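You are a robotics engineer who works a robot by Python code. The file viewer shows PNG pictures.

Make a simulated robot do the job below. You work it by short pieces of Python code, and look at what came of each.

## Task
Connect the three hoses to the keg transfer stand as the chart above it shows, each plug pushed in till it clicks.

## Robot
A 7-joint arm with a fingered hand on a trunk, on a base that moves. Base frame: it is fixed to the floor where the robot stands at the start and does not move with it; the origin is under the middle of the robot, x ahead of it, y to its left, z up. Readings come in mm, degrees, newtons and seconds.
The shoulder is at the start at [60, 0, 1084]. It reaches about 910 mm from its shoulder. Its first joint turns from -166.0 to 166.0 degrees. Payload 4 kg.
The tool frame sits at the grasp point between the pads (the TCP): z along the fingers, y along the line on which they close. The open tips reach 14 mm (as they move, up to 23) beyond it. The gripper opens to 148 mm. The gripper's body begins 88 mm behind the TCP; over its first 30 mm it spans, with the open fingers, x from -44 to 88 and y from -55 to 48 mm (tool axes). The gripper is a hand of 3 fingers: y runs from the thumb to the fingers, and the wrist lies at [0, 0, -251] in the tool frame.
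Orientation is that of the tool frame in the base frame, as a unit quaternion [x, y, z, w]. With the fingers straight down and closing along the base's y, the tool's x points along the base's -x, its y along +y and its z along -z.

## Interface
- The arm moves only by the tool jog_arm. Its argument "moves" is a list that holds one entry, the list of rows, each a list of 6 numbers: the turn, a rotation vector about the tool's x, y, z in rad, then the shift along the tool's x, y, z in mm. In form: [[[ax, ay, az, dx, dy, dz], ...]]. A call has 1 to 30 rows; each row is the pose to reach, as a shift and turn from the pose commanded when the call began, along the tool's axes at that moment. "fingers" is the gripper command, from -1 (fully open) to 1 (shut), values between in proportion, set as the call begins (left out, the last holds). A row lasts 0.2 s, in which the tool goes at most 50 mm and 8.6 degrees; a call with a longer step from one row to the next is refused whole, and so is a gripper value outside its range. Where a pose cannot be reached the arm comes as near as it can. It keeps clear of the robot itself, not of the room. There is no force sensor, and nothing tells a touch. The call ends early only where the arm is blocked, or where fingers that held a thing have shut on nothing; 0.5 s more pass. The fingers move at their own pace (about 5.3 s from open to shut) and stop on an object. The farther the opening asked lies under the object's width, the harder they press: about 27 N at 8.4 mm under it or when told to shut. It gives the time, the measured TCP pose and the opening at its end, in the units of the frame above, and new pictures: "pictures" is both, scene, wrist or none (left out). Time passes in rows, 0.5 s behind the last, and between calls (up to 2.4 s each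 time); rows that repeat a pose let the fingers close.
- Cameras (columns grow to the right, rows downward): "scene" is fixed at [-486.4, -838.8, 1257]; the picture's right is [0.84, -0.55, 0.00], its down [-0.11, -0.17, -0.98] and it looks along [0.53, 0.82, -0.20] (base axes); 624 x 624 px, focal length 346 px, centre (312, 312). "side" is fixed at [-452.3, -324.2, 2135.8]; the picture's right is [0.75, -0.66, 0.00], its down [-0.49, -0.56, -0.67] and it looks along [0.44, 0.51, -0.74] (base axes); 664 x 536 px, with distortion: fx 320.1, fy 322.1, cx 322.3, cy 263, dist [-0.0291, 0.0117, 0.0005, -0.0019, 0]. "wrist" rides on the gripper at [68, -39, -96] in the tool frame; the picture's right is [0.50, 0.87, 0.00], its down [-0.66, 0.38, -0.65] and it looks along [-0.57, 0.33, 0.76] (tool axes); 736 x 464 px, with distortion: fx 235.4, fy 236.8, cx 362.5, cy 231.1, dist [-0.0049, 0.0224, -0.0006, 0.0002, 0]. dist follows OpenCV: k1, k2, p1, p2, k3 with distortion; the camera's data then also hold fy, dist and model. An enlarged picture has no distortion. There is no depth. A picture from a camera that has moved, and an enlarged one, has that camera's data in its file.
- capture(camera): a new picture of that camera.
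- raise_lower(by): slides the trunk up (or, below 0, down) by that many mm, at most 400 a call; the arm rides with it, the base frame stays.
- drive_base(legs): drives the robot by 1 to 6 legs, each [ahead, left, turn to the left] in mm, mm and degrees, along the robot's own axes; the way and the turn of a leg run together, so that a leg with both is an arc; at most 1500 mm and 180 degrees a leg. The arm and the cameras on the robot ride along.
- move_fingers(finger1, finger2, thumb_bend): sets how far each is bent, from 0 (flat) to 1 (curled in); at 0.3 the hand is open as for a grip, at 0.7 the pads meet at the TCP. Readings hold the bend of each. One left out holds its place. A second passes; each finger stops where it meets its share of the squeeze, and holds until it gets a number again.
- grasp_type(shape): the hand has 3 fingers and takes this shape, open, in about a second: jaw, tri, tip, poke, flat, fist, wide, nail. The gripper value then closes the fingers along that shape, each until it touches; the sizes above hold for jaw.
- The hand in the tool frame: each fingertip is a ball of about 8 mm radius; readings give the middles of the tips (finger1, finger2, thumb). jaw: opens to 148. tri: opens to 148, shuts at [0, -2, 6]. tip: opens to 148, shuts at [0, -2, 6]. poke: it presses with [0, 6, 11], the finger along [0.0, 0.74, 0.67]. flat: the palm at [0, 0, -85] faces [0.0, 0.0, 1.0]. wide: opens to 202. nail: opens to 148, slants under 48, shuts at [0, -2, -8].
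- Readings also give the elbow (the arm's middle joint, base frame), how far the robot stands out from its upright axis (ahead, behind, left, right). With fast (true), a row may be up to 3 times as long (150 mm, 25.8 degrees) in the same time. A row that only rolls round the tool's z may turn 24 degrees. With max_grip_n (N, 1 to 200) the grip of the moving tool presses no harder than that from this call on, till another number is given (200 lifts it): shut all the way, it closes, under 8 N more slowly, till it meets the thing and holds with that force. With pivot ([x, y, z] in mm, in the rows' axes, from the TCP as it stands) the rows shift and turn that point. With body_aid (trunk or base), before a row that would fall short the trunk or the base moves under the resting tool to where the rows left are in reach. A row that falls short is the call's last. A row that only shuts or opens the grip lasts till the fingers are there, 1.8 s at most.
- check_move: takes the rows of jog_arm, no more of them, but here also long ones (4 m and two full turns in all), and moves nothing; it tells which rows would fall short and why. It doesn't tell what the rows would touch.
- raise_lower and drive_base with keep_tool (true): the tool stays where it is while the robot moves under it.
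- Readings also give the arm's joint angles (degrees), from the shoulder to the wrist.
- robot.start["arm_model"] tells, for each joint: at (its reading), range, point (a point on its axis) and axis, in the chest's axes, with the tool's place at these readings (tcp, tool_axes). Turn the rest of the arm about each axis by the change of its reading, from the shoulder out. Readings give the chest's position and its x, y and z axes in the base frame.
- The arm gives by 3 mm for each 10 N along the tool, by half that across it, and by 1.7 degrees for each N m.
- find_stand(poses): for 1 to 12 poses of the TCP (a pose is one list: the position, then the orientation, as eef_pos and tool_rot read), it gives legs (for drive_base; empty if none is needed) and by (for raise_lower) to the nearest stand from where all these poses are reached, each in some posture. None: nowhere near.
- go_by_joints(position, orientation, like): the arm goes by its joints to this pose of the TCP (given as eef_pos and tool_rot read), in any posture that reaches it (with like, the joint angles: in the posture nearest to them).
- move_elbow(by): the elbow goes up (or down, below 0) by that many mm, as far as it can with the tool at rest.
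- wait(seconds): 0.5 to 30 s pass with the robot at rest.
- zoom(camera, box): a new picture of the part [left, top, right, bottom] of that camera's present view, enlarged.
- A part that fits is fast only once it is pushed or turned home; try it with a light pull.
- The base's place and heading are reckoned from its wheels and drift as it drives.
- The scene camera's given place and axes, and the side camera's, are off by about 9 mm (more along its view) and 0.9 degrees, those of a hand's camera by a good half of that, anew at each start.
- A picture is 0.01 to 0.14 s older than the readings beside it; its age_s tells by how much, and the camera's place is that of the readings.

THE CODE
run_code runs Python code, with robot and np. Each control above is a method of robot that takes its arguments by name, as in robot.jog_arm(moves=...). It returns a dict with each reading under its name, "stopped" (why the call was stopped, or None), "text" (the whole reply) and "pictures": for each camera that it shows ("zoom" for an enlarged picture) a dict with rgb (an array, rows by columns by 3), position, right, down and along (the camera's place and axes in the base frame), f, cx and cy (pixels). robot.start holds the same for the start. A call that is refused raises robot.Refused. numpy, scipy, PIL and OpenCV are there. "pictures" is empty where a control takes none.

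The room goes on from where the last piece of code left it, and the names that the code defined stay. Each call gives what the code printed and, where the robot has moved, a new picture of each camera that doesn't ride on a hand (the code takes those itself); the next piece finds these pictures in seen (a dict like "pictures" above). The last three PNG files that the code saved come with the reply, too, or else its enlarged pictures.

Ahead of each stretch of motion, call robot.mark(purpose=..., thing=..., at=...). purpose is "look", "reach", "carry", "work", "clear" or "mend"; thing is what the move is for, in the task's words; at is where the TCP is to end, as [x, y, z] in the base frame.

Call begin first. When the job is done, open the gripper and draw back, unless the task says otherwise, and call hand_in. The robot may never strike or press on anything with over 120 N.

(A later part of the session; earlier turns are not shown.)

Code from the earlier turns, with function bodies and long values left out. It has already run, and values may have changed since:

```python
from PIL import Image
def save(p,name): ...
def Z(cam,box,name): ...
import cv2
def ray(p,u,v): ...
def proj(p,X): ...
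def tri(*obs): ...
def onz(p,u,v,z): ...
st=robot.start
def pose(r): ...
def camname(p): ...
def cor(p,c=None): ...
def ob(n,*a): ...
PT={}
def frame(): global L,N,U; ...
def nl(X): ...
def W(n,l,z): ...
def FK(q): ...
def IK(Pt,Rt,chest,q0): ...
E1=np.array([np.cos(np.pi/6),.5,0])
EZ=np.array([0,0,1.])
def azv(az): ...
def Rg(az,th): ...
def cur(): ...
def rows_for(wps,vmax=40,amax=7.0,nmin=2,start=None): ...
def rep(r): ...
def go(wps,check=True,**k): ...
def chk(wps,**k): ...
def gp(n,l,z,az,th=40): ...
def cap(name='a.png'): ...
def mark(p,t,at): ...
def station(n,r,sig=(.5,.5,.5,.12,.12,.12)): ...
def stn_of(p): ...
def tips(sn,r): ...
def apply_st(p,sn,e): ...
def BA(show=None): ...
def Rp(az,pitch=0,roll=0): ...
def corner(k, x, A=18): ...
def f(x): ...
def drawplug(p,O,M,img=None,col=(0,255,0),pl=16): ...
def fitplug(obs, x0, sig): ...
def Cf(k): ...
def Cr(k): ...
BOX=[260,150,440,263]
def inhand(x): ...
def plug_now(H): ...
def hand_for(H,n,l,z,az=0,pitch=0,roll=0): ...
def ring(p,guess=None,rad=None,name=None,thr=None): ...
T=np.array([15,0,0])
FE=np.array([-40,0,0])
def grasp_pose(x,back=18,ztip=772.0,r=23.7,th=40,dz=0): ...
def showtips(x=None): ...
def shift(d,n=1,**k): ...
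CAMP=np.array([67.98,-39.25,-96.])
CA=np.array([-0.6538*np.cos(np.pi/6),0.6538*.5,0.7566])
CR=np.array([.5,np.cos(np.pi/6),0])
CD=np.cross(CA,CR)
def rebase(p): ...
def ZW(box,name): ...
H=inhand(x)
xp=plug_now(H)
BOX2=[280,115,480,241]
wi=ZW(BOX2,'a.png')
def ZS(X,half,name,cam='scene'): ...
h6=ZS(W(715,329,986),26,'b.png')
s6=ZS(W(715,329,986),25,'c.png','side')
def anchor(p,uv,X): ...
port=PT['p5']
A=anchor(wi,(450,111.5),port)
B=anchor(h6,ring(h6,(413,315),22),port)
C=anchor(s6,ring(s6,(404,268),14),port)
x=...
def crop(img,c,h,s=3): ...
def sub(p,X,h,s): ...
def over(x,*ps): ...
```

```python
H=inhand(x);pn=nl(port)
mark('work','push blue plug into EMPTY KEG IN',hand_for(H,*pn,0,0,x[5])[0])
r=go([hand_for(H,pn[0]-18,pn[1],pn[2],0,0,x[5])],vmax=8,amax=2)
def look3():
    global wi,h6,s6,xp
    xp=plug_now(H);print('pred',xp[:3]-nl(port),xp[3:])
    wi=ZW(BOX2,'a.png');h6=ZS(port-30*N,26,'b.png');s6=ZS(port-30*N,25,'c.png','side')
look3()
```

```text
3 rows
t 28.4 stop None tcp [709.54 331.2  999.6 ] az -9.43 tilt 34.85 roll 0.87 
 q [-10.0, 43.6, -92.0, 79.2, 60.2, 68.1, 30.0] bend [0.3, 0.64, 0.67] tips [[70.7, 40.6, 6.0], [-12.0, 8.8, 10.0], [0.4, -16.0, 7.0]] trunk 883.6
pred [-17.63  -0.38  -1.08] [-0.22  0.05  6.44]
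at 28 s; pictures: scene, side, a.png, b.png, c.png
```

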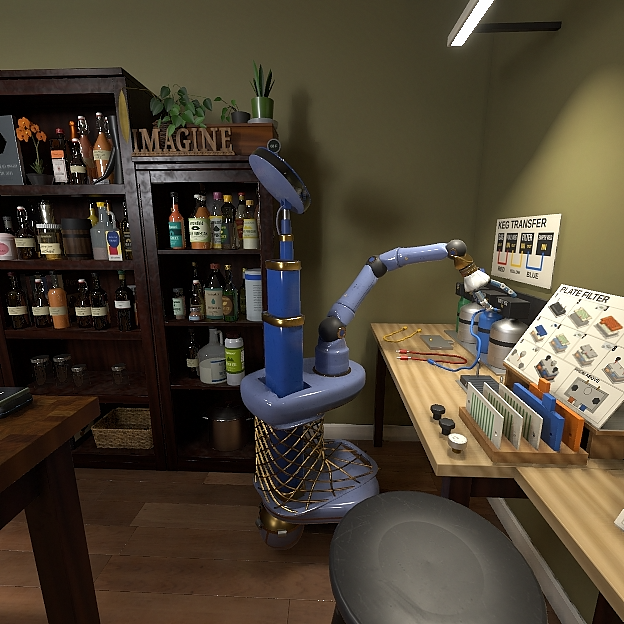

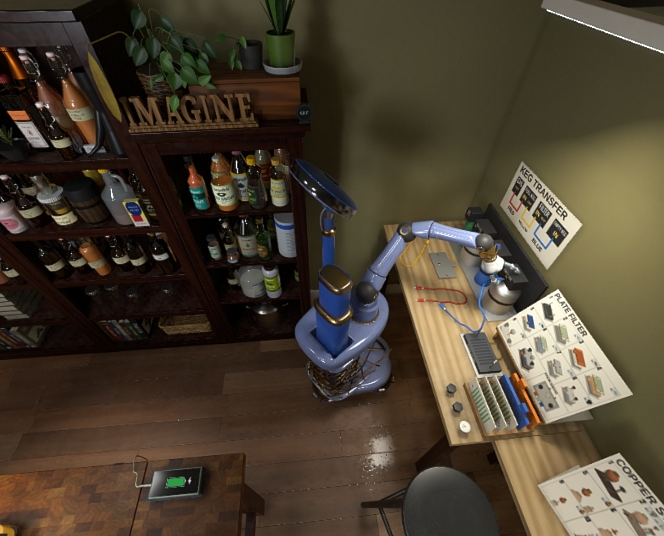

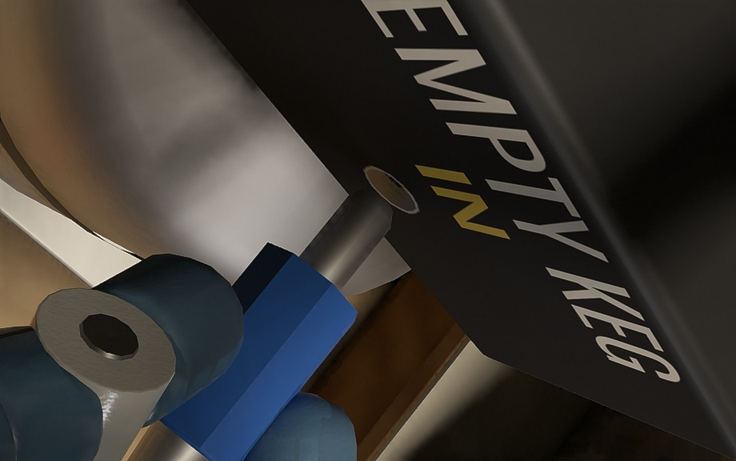

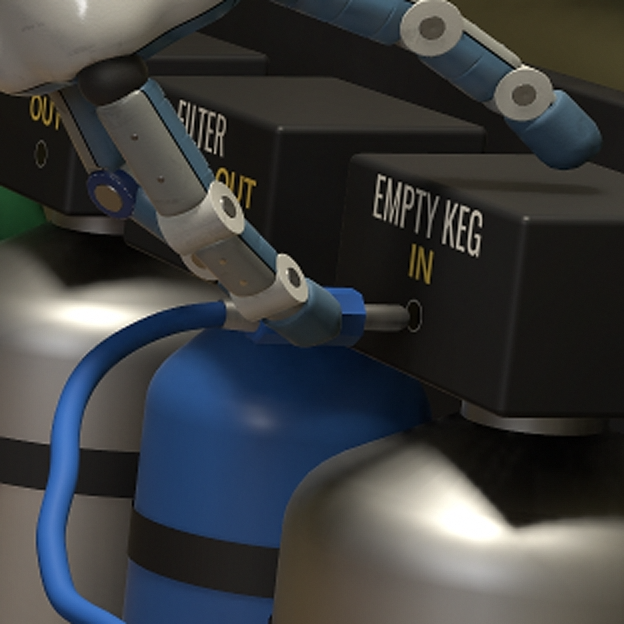

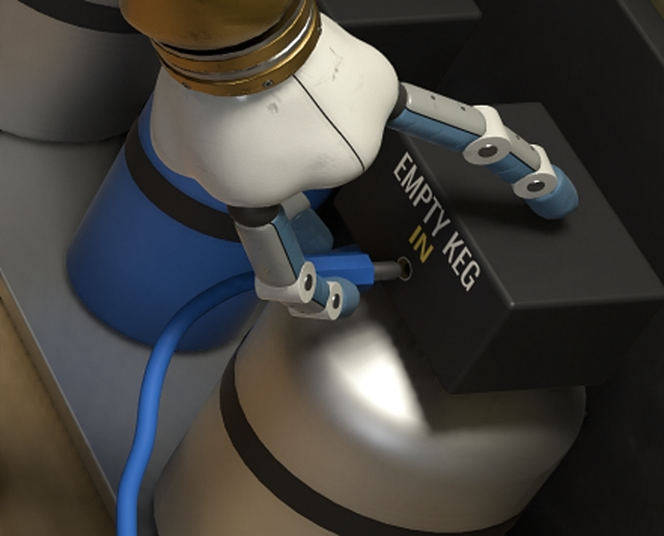

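```python
A=anchor(wi,(391,189.5),port);B=anchor(h6,(413.4,315.3),port);C=anchor(s6,(403.5,268.2),port)
x=fitplug([(A,Cf(2),(268,242)),(A,Cf(1),(295,254)),(A,Cf(0),(333,285)),(A,Cf(-1),(357,314)),(A,T,(372,206)),(B,T,(404,318)),(B,FE,(226,314)),(C,T,(399,270))],xp,[5,5,5,.5,.5,2])
print(x[:3]-nl(port));over(x,A,B,C)
```

```text
anchor wrist [-1.39 -1.1   0.14]
anchor scene [-0.12  0.11  0.24]
anchor side [ 0.08 -0.1  -0.02]
fit [726.64 328.83 985.11   0.07  -0.26   6.52] sd [0.11 0.19 0.26 0.39 0.36 1.22] res [ 0.78  0.59  0.06  0.37  0.59 -0.67  1.24 -1.81  2.   -0.27 -1.72  0.45 -4.56  1.95 -3.77  0.34]
[-18.29  -0.09  -0.95]
at 28 s; pictures: a.png, b.png, c.png
```

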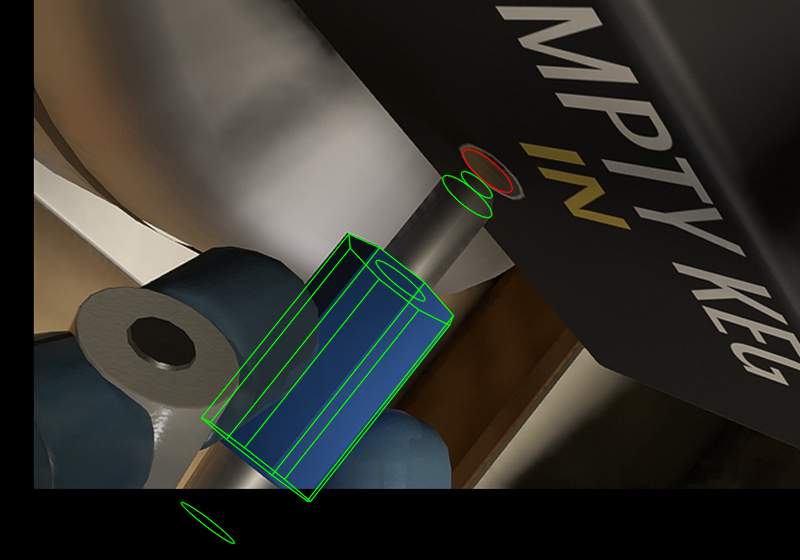

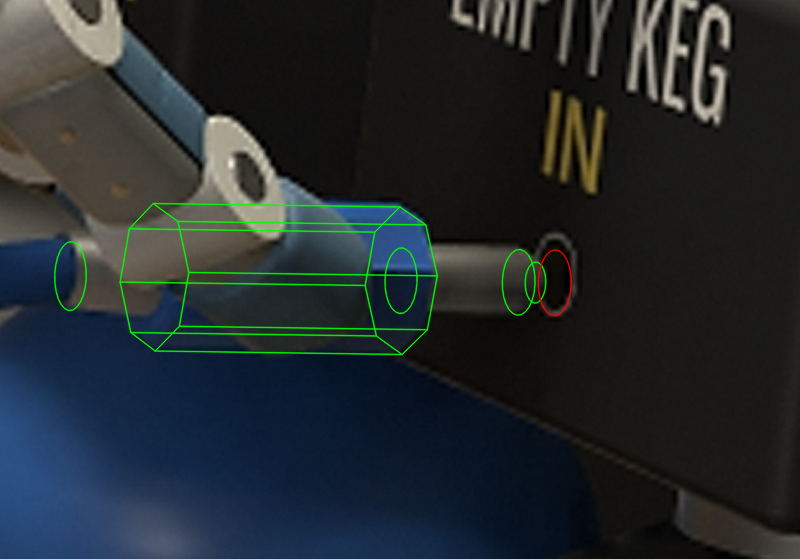

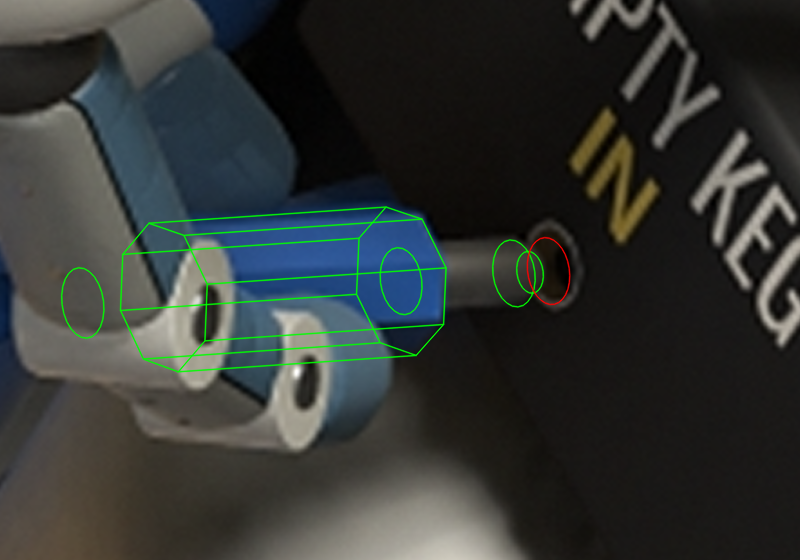

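```python
def path(ds,**k):
    P,R=cur()
    return rep(robot.jog_arm(moves=[[[0,0,0]+[float(c) for c in R.T@W(*d)] for d in ds]],**k))
H=inhand(x)
r=path([(2,0,.8),(6,0,.8),(10,0,.8),(14,0,.8),(18,0,.8),(21,0,.8)])
look3()
```

```text
t 30.1 stop None tcp [ 729.67  330.   1003.6 ] az -9.54 tilt 34.76 roll 0.9 
 q [-5.0, 45.1, -89.1, 72.9, 60.8, 69.7, 32.7] bend [0.3, 0.67, 0.67] tips [[70.7, 40.6, 6.0], [-11.2, 5.6, 7.7], [0.0, -13.1, 5.9]] trunk 883.7
pred [ 1.81 -1.33  3.02] [-0.06 -0.36  6.5 ]
at 30 s; pictures: scene, side, a.png, b.png, c.png
```

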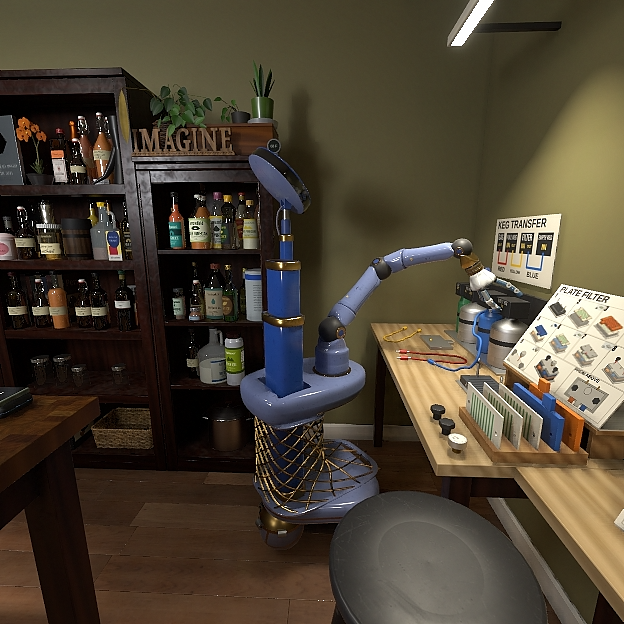

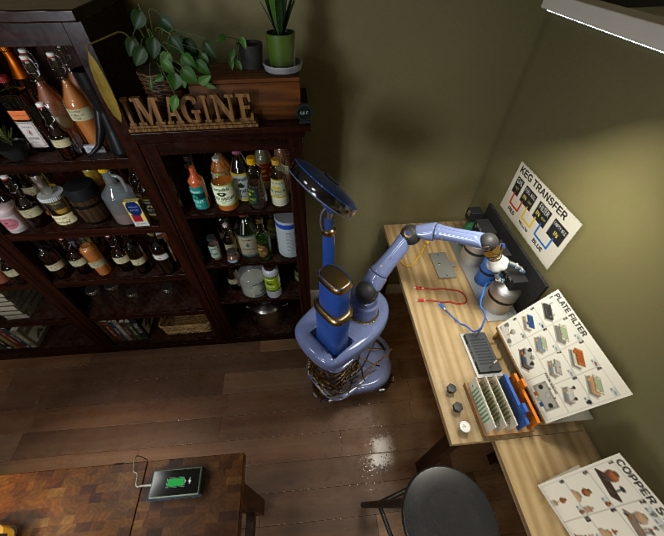

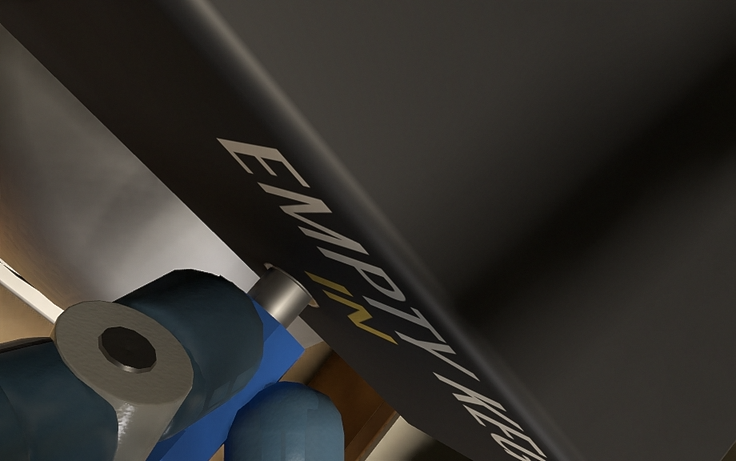

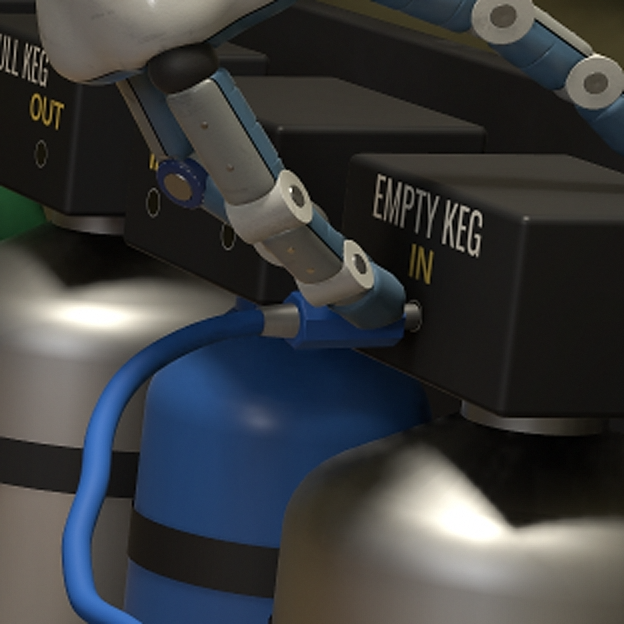

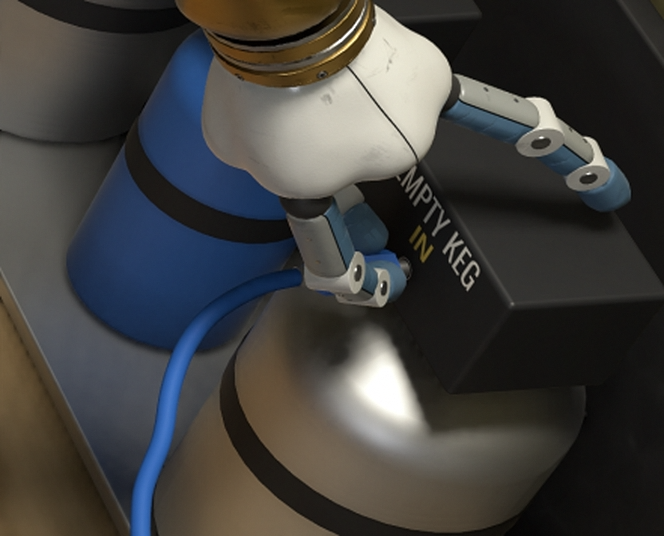

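```python
rep(robot.move_fingers(finger2=0.615,thumb_bend=0.615))
look3()
```

```text
t 31.0 stop None tcp [ 730.86  330.75 1002.5 ] az -9.43 tilt 34.85 roll 0.87 
 q [-5.1, 45.1, -89.0, 73.0, 60.9, 69.5, 32.6] bend [0.3, 0.61, 0.6] tips [[70.7, 40.6, 6.0], [-21.5, 12.2, 6.7], [0.1, -24.8, 6.0]] trunk 883.6
pred [ 3.03 -0.54  1.95] [ 0.07 -0.26  6.52]
at 31 s; pictures: scene, side, a.png, b.png, c.png
```

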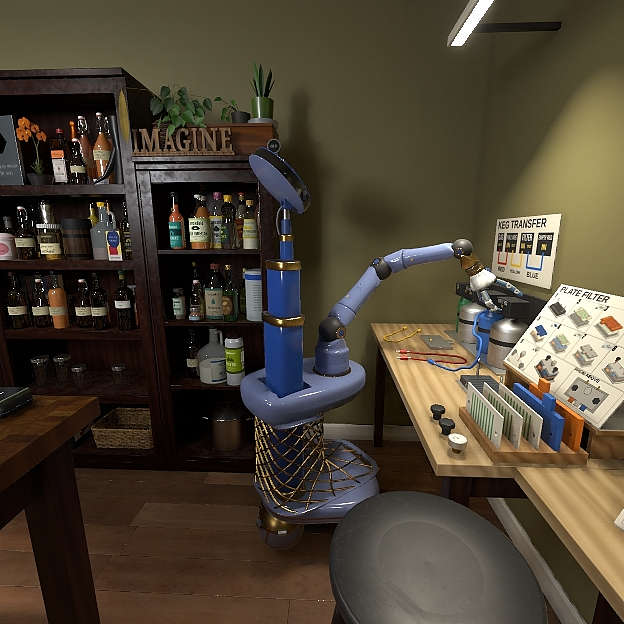

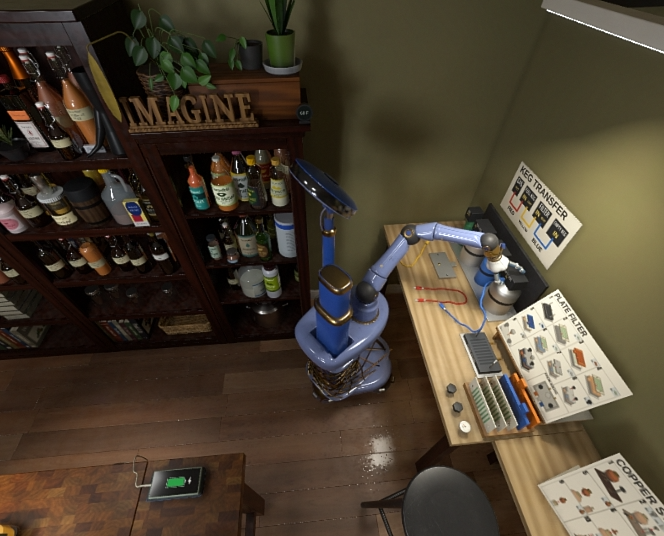

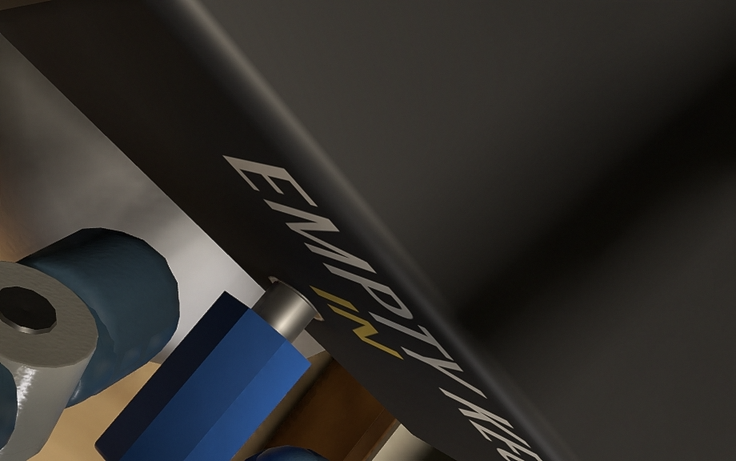

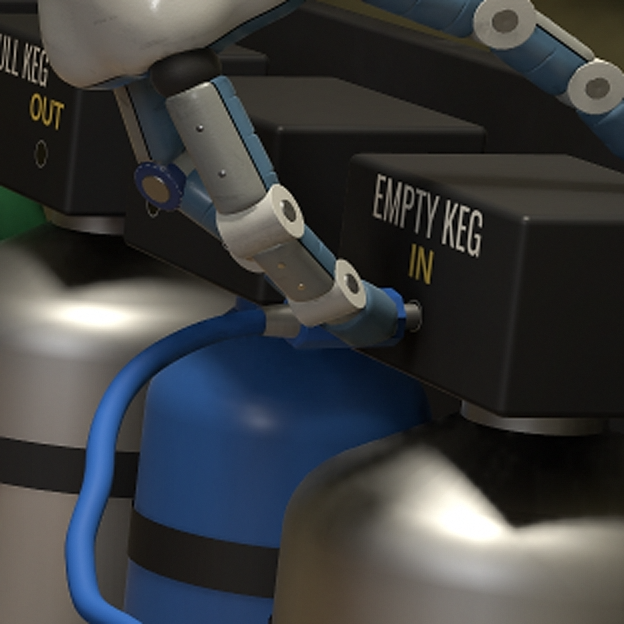

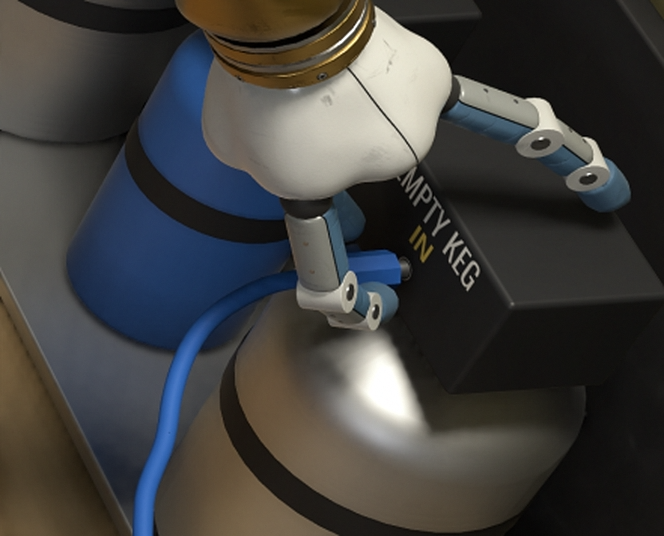

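```python
A=anchor(wi,(297,299),port);B=anchor(h6,(413.4,315.3),port)
x=fitplug([(A,Cf(2),(225,291)),(A,Cf(1),(250,307)),(A,Cf(0),(286,338)),(A,Cf(-1),(311,363)),(A,Cr(2),(95,445)),(B,FE,(264,321.5))],[pn[0]-6,pn[1],pn[2],0,3,6],[5,.5,.5,5,5,12])
print(x[:3]-pn);showtips(x)
O,M=W(*x[:3]),Rp(*x[3:])
off=(A['position']-wi['position'])  # true minus read
GP=-7*E1+7*EZ
def push_pose(O,M,back=39,az=-3,th=44):
    Rt=Rg(az,th);return O-back*M[:,0]-Rt@GP-off,Rt
r=go([push_pose(O,M)],vmax=12,amax=4);showtips(x)
wi=ZW(BOX,'a.png');h6=ZS(port-30*N,26,'b.png');s6=ZS(port-30*N,25,'c.png','side')
```

```text
anchor wrist [-1.24  0.02 -0.25]
anchor scene [-0.12  0.11  0.24]
fit [738.67 329.32 985.82   0.69   3.05   8.96] sd [0.11 0.29 0.42 0.6  0.76 1.95] res [-0.05 -0.45 -1.2   0.47  0.19  0.56  0.78 -0.27  2.34 -0.87 -3.47 -0.17]
[-6.26  0.39 -0.24]
[ 800.25  319.31 1044.17] [64.47 -2.05 56.  ]
[720.77 310.7  990.17] [-17.87 -17.35   8.11]
[728.01 352.93 990.21] [-10.13  24.22   1.18]
4 rows
t 32.3 stop None tcp [700.11 327.98 992.2 ] az -3.17 tilt 43.76 roll -0.28 
 q [-17.3, 36.8, -92.2, 93.8, 68.0, 55.5, 12.1] bend [0.3, 0.61, 0.61] tips [[70.7, 40.6, 6.0], [-21.3, 11.5, 6.4], [0.1, -24.8, 6.0]] trunk 885.5
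[ 763.06  324.72 1044.26] [27.4   4.05 57.13]
[694.34 307.7  978.69] [-44.9  -21.57  -1.41]
[696.47 349.78 979.46] [-42.23  20.07  -7.34]
at 32 s; pictures: scene, side, a.png, b.png, c.png
```

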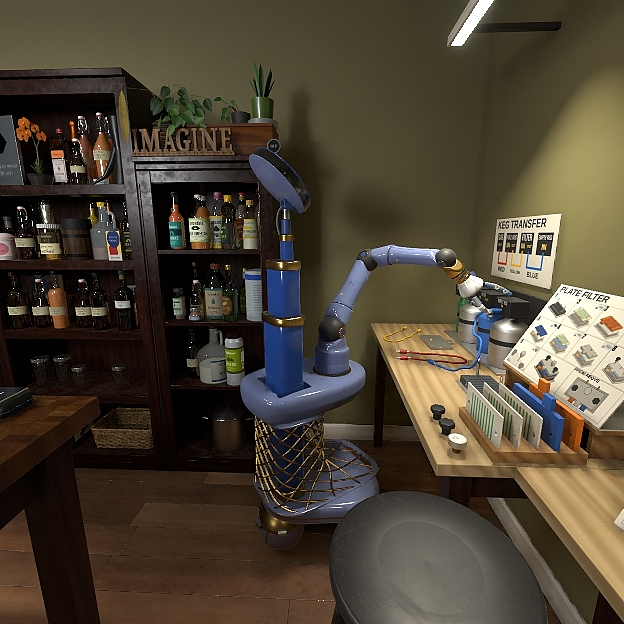

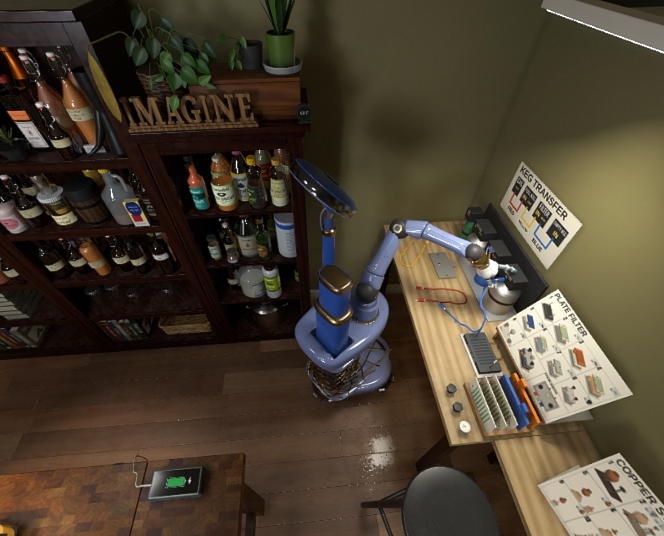

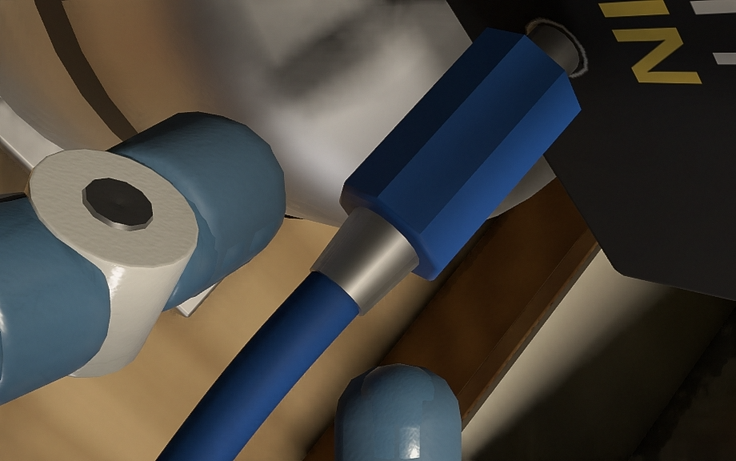

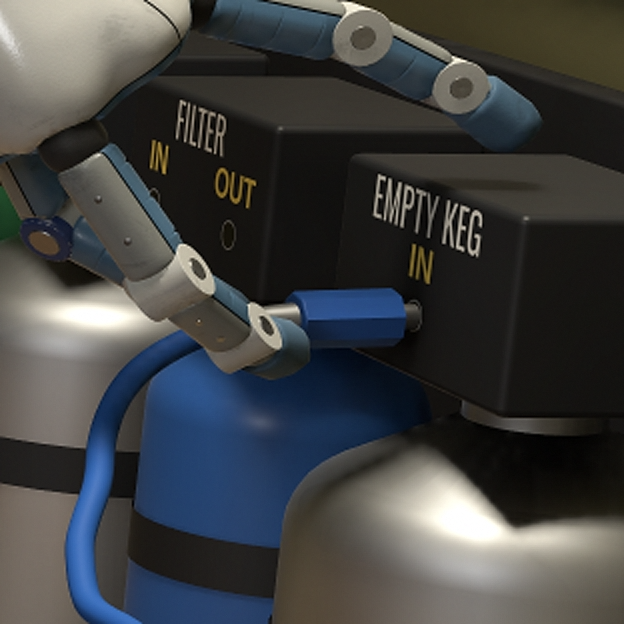

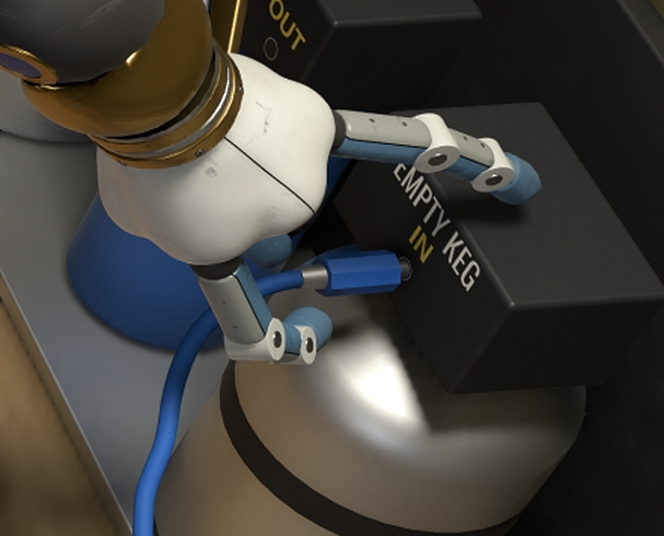

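```python
rep(robot.move_fingers(finger2=0.675,thumb_bend=0.675));showtips(x)
wi=ZW(BOX,'a.png');h6=ZS(port-30*N,26,'b.png');s6=ZS(port-30*N,25,'c.png','side')
```

```text
t 33.5 stop None tcp [700.08 328.2  992.  ] az -3.14 tilt 43.68 roll -0.22 
 q [-17.3, 36.9, -92.2, 93.7, 67.9, 55.6, 12.3] bend [0.3, 0.67, 0.67] tips [[70.7, 40.6, 6.0], [-11.8, 6.6, 6.6], [0.2, -13.3, 5.4]] trunk 885.5
[ 763.1   324.96 1043.96] [27.43  4.25 56.79]
[699.04 316.66 982.4 ] [-39.91 -12.24   0.61]
[699.72 339.88 983.67] [-38.88  10.88  -1.8 ]
at 33 s; pictures: scene, side, a.png, b.png, c.png
```

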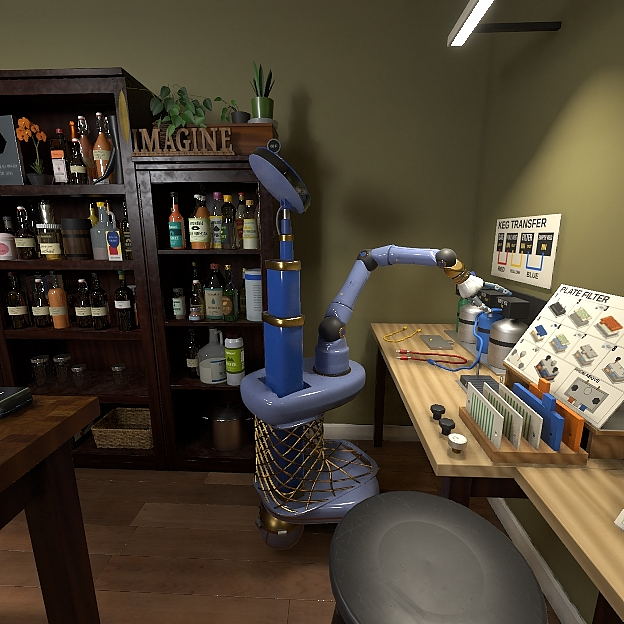

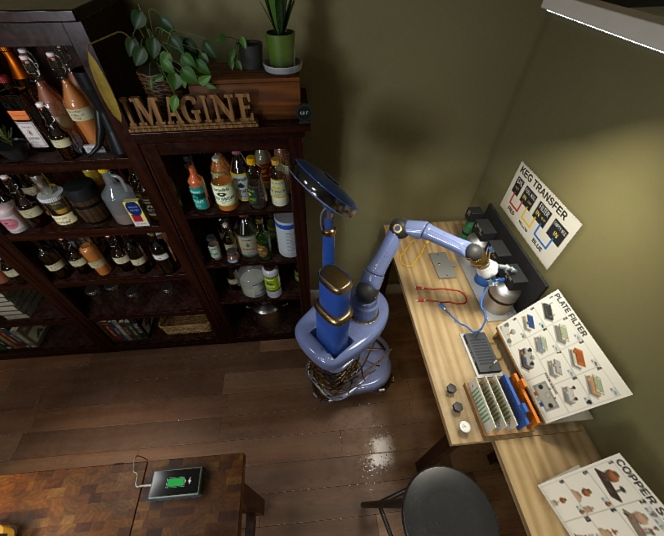

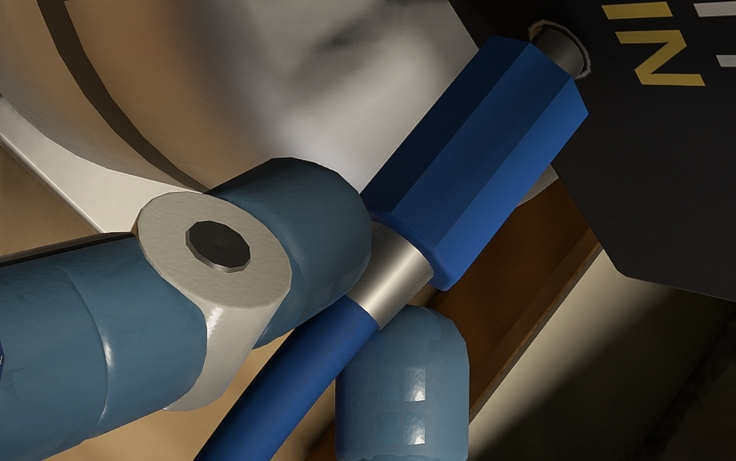

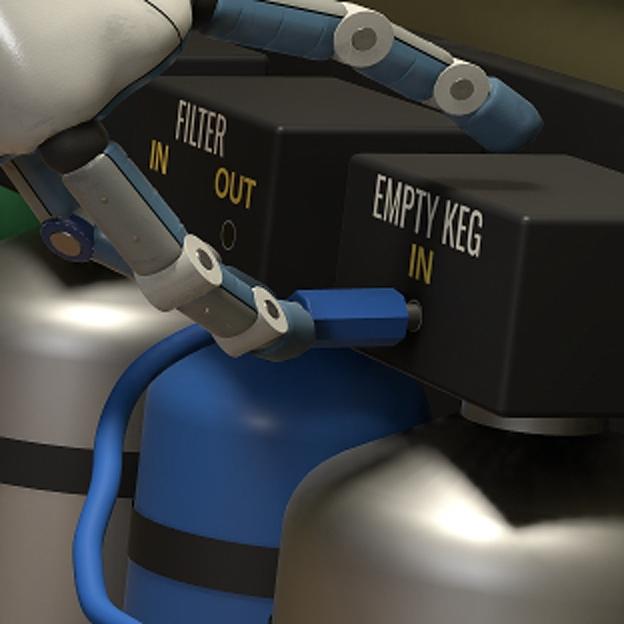

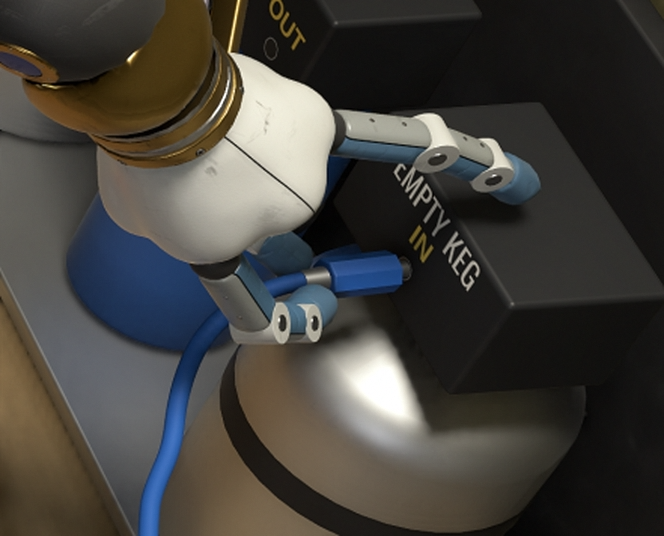

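```python
r=path([(2.5,1.2,.8),(5,1.2,1),(7.5,1.2,1),(10,1.2,1),(13,1.2,1)]);showtips(x)
wi=ZW(BOX,'a.png');h6=ZS(port-30*N,26,'b.png');s6=ZS(port-30*N,25,'c.png','side')
```

```text
t 34.9 stop None tcp [709.62 328.89 995.2 ] az -3.54 tilt 43.58 roll -0.29 
 q [-14.9, 38.0, -90.5, 90.8, 67.7, 56.6, 14.1] bend [0.3, 0.65, 0.65] tips [[70.7, 40.6, 6.0], [-14.7, 7.9, 6.6], [0.0, -13.6, 4.0]] trunk 884.8
[ 772.71  325.22 1047.06] [37.2   4.79 59.32]
[707.01 314.88 984.29] [-31.87 -13.86   2.35]
[708.13 340.82 987.67] [-30.26  12.26   1.58]
at 35 s; pictures: scene, side, a.png, b.png, c.png
```

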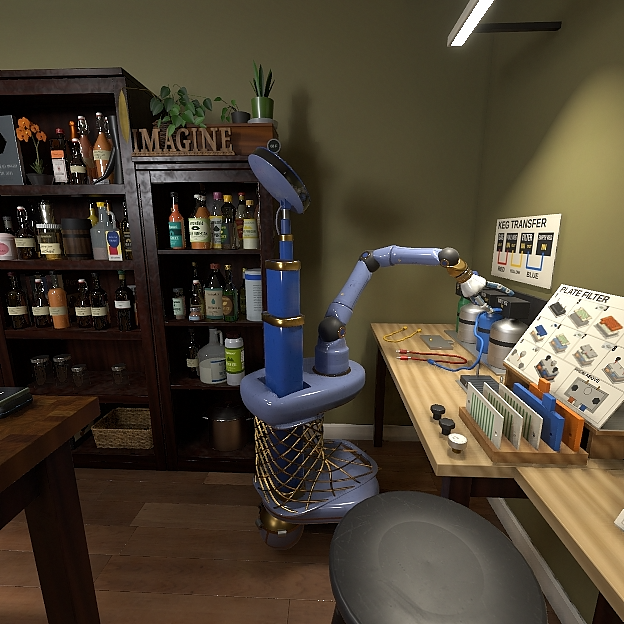

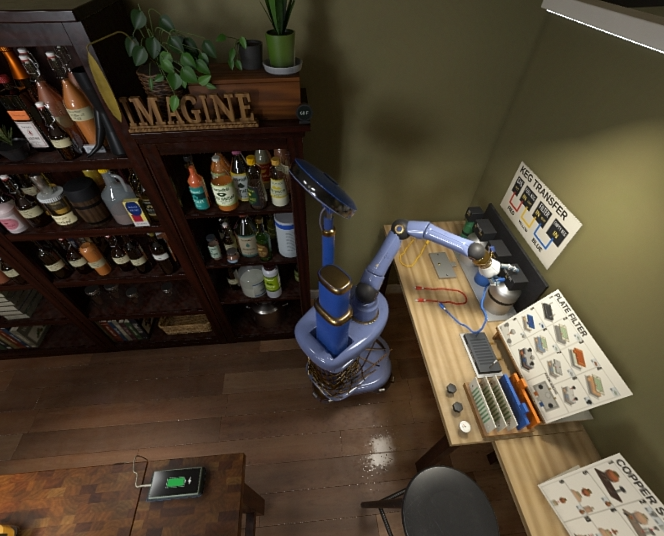

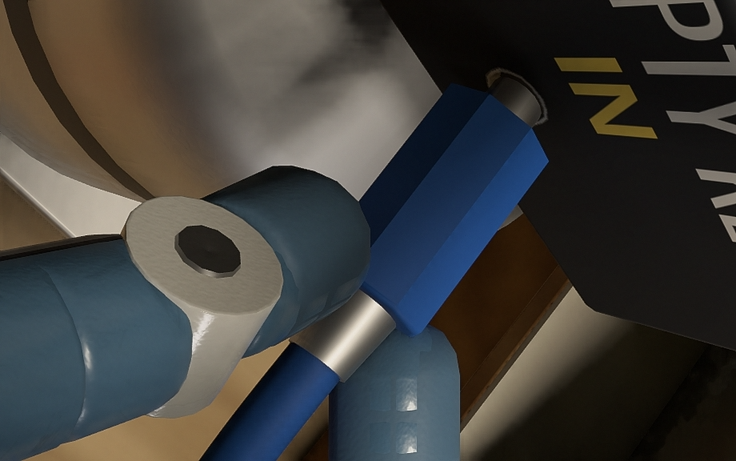

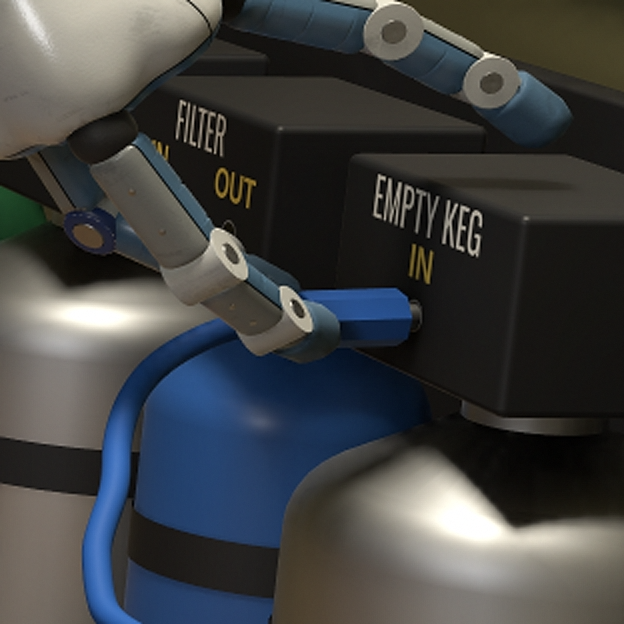

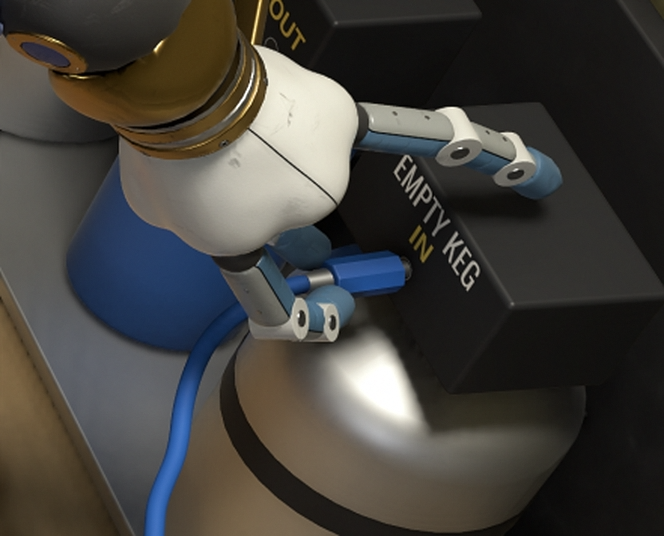

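```python
r=path([(2,0,-1.2),(4.5,0,-2)]);showtips(x)
wi=ZW(BOX,'a.png');h6=ZS(port-30*N,26,'b.png');s6=ZS(port-30*N,25,'c.png','side')
```

```text
t 35.8 stop None tcp [718.31 330.08 993.4 ] az -3.14 tilt 43.68 roll -0.22 
 q [-13.6, 38.4, -89.2, 89.8, 68.4, 56.2, 14.0] bend [0.3, 0.66, 0.69] tips [[70.7, 40.6, 6.0], [-14.5, 7.6, 5.5], [-0.6, -17.2, 9.4]] trunk 884.8
[ 781.34  326.85 1045.36] [45.74  5.96 56.96]
[715.08 316.44 983.32] [-23.85 -12.64   0.74]
[718.96 344.71 980.36] [-19.79  14.75  -6.8 ]
at 36 s; pictures: scene, side, a.png, b.png, c.png
```

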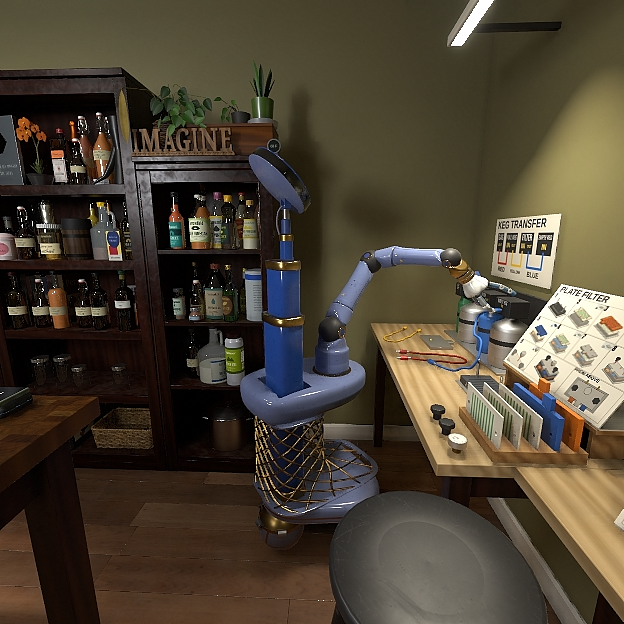

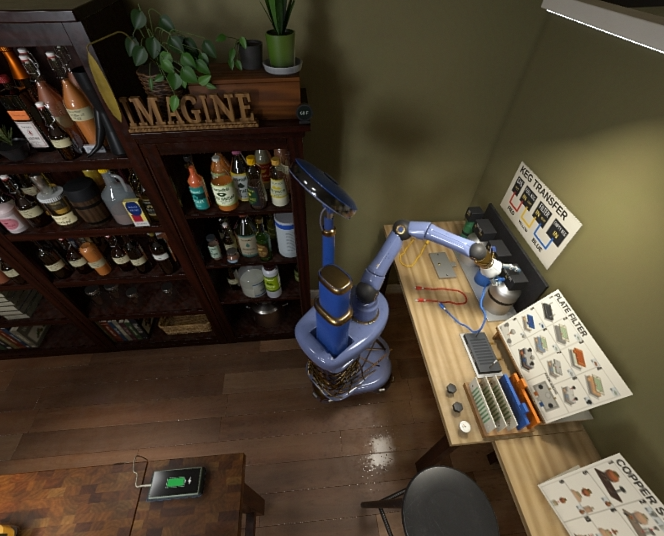

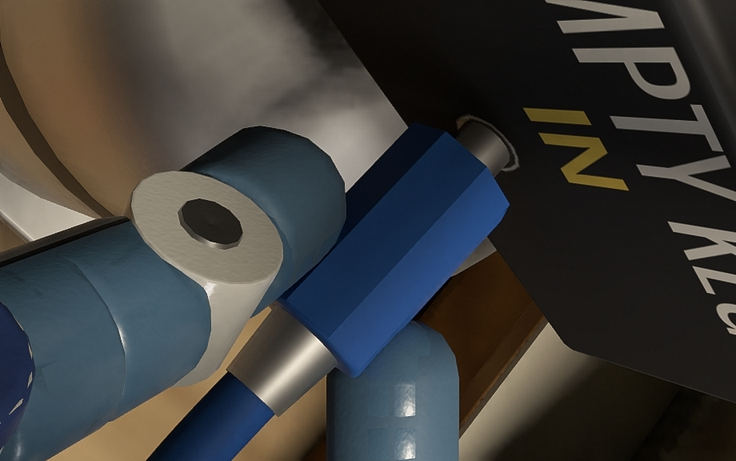

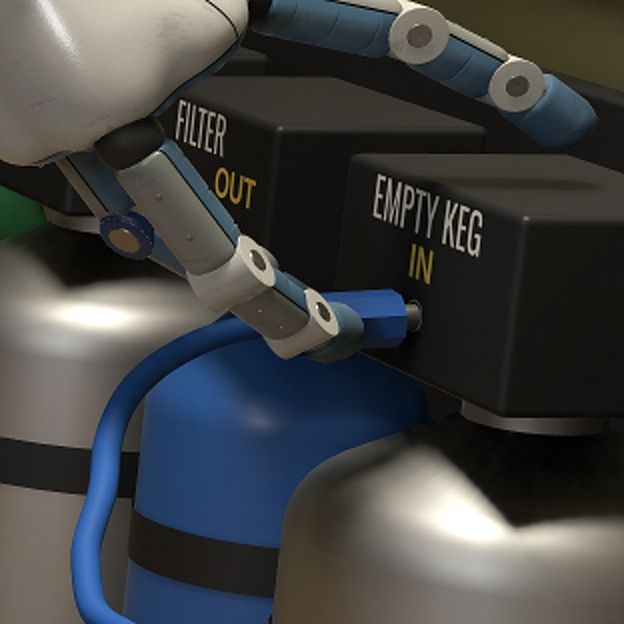

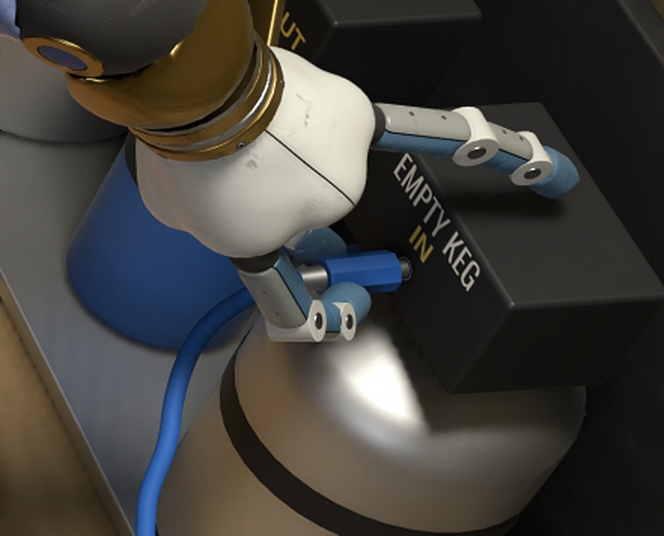

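```python
mark('mend','blue plug in EMPTY KEG IN: push home with three fingers',port-52*N)
rep(robot.move_fingers(finger2=0.6,thumb_bend=0.6))
def chuck(C,th=90,az=0,g=None):
    Rt=Rg(az,th);g=6*EZ if g is None else g
    return C-Rt@g,Rt
Cc=port-47*N-1.5*U+0.5*L
wps=[chuck(Cc,62,0,6*EZ-5*E1),chuck(Cc)]
chk(wps,vmax=15,amax=7)
wi=ZW(BOX,'a.png');h6=ZS(port-30*N,26,'b.png')
```

```text
t 36.8 stop None tcp [718.92 330.78 991.2 ] az -3.29 tilt 43.67 roll -0.27 
 q [-13.6, 38.5, -89.1, 89.9, 68.5, 56.0, 14.0] bend [0.3, 0.6, 0.6] tips [[70.7, 40.6, 6.0], [-23.0, 13.1, 5.9], [0.7, -28.4, 5.7]] trunk 884.7
8 every row is in reach
fingertips at the last pose, as now bent (base frame): [[757.0, -149.0, 1067.0], [744.0, -167.0, 972.0], [771.0, -129.0, 971.0]]
at 37 s; pictures: scene, side, a.png, b.png
```

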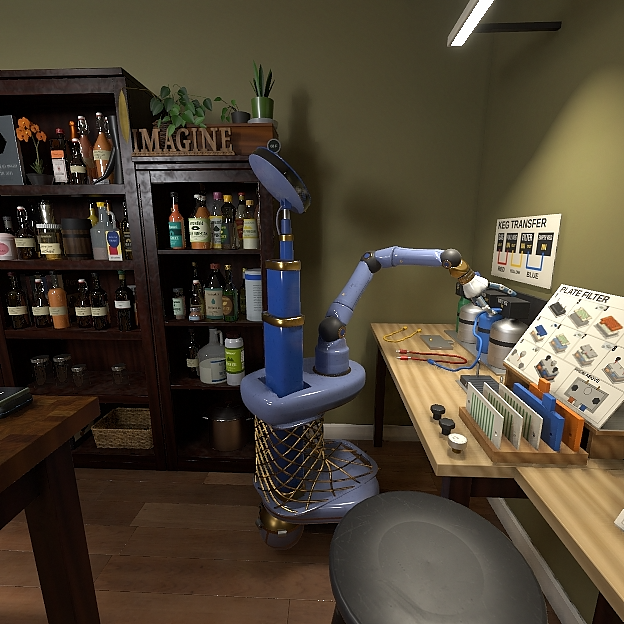

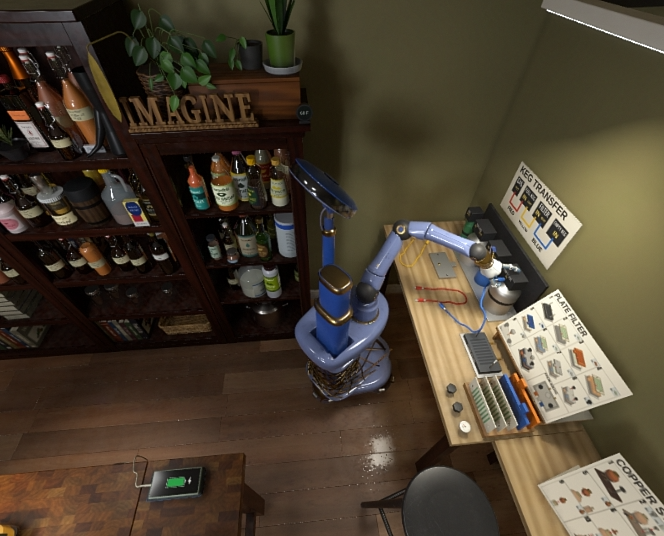

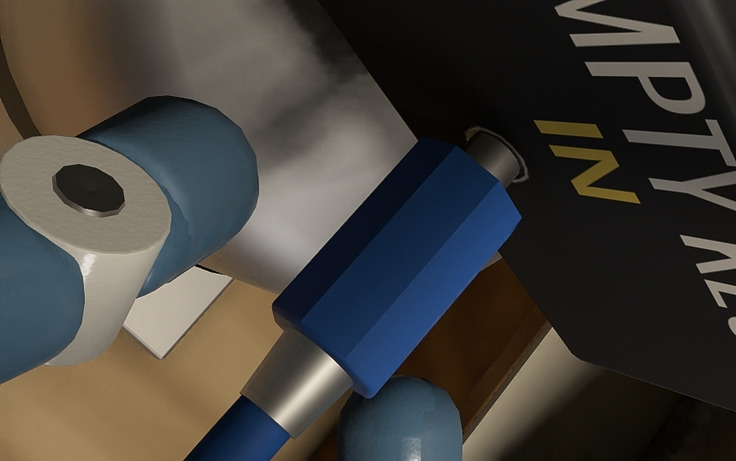

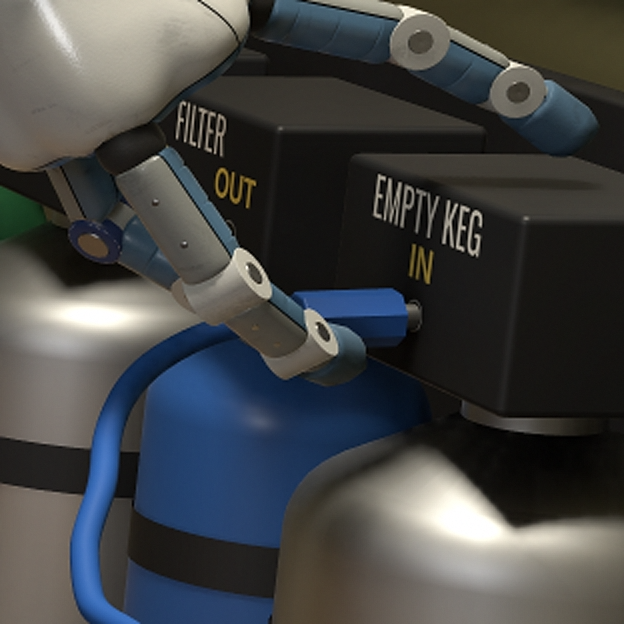

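```python
r=go(wps,vmax=15,amax=7);print(nl(np.array(r['elbow'])))
rep(robot.move_fingers(finger1=0.6))
BOX3=[270,110,470,236]
wi=ZW([250,120,470,258],'a.png');h6=ZS(port-50*N,32,'b.png');s6=ZS(port-50*N,25,'c.png','side')
```

```text
8 rows
t 38.8 stop None tcp [693.29 329.65 984.7 ] az -177.47 tilt 89.86 roll -0.01 
 q [-21.0, 38.4, -83.5, 130.3, 158.6, 63.1, -69.2] bend [0.3, 0.6, 0.6] tips [[70.7, 40.6, 6.0], [-23.0, 13.1, 5.9], [0.1, -27.1, 6.2]] trunk 884.5
[ 264.21  548.76 1144.6 ]
t 40.1 stop None tcp [693.39 329.85 984.9 ] az 133.11 tilt 89.79 roll 0.16 
 q [-20.9, 38.4, -83.5, 130.3, 158.5, 63.2, -69.1] bend [0.56, 0.6, 0.6] tips [[27.8, 16.3, 8.8], [-23.0, 13.1, 5.9], [0.1, -27.1, 6.2]] trunk 884.4
at 40 s; pictures: scene, side, a.png, b.png, c.png
```

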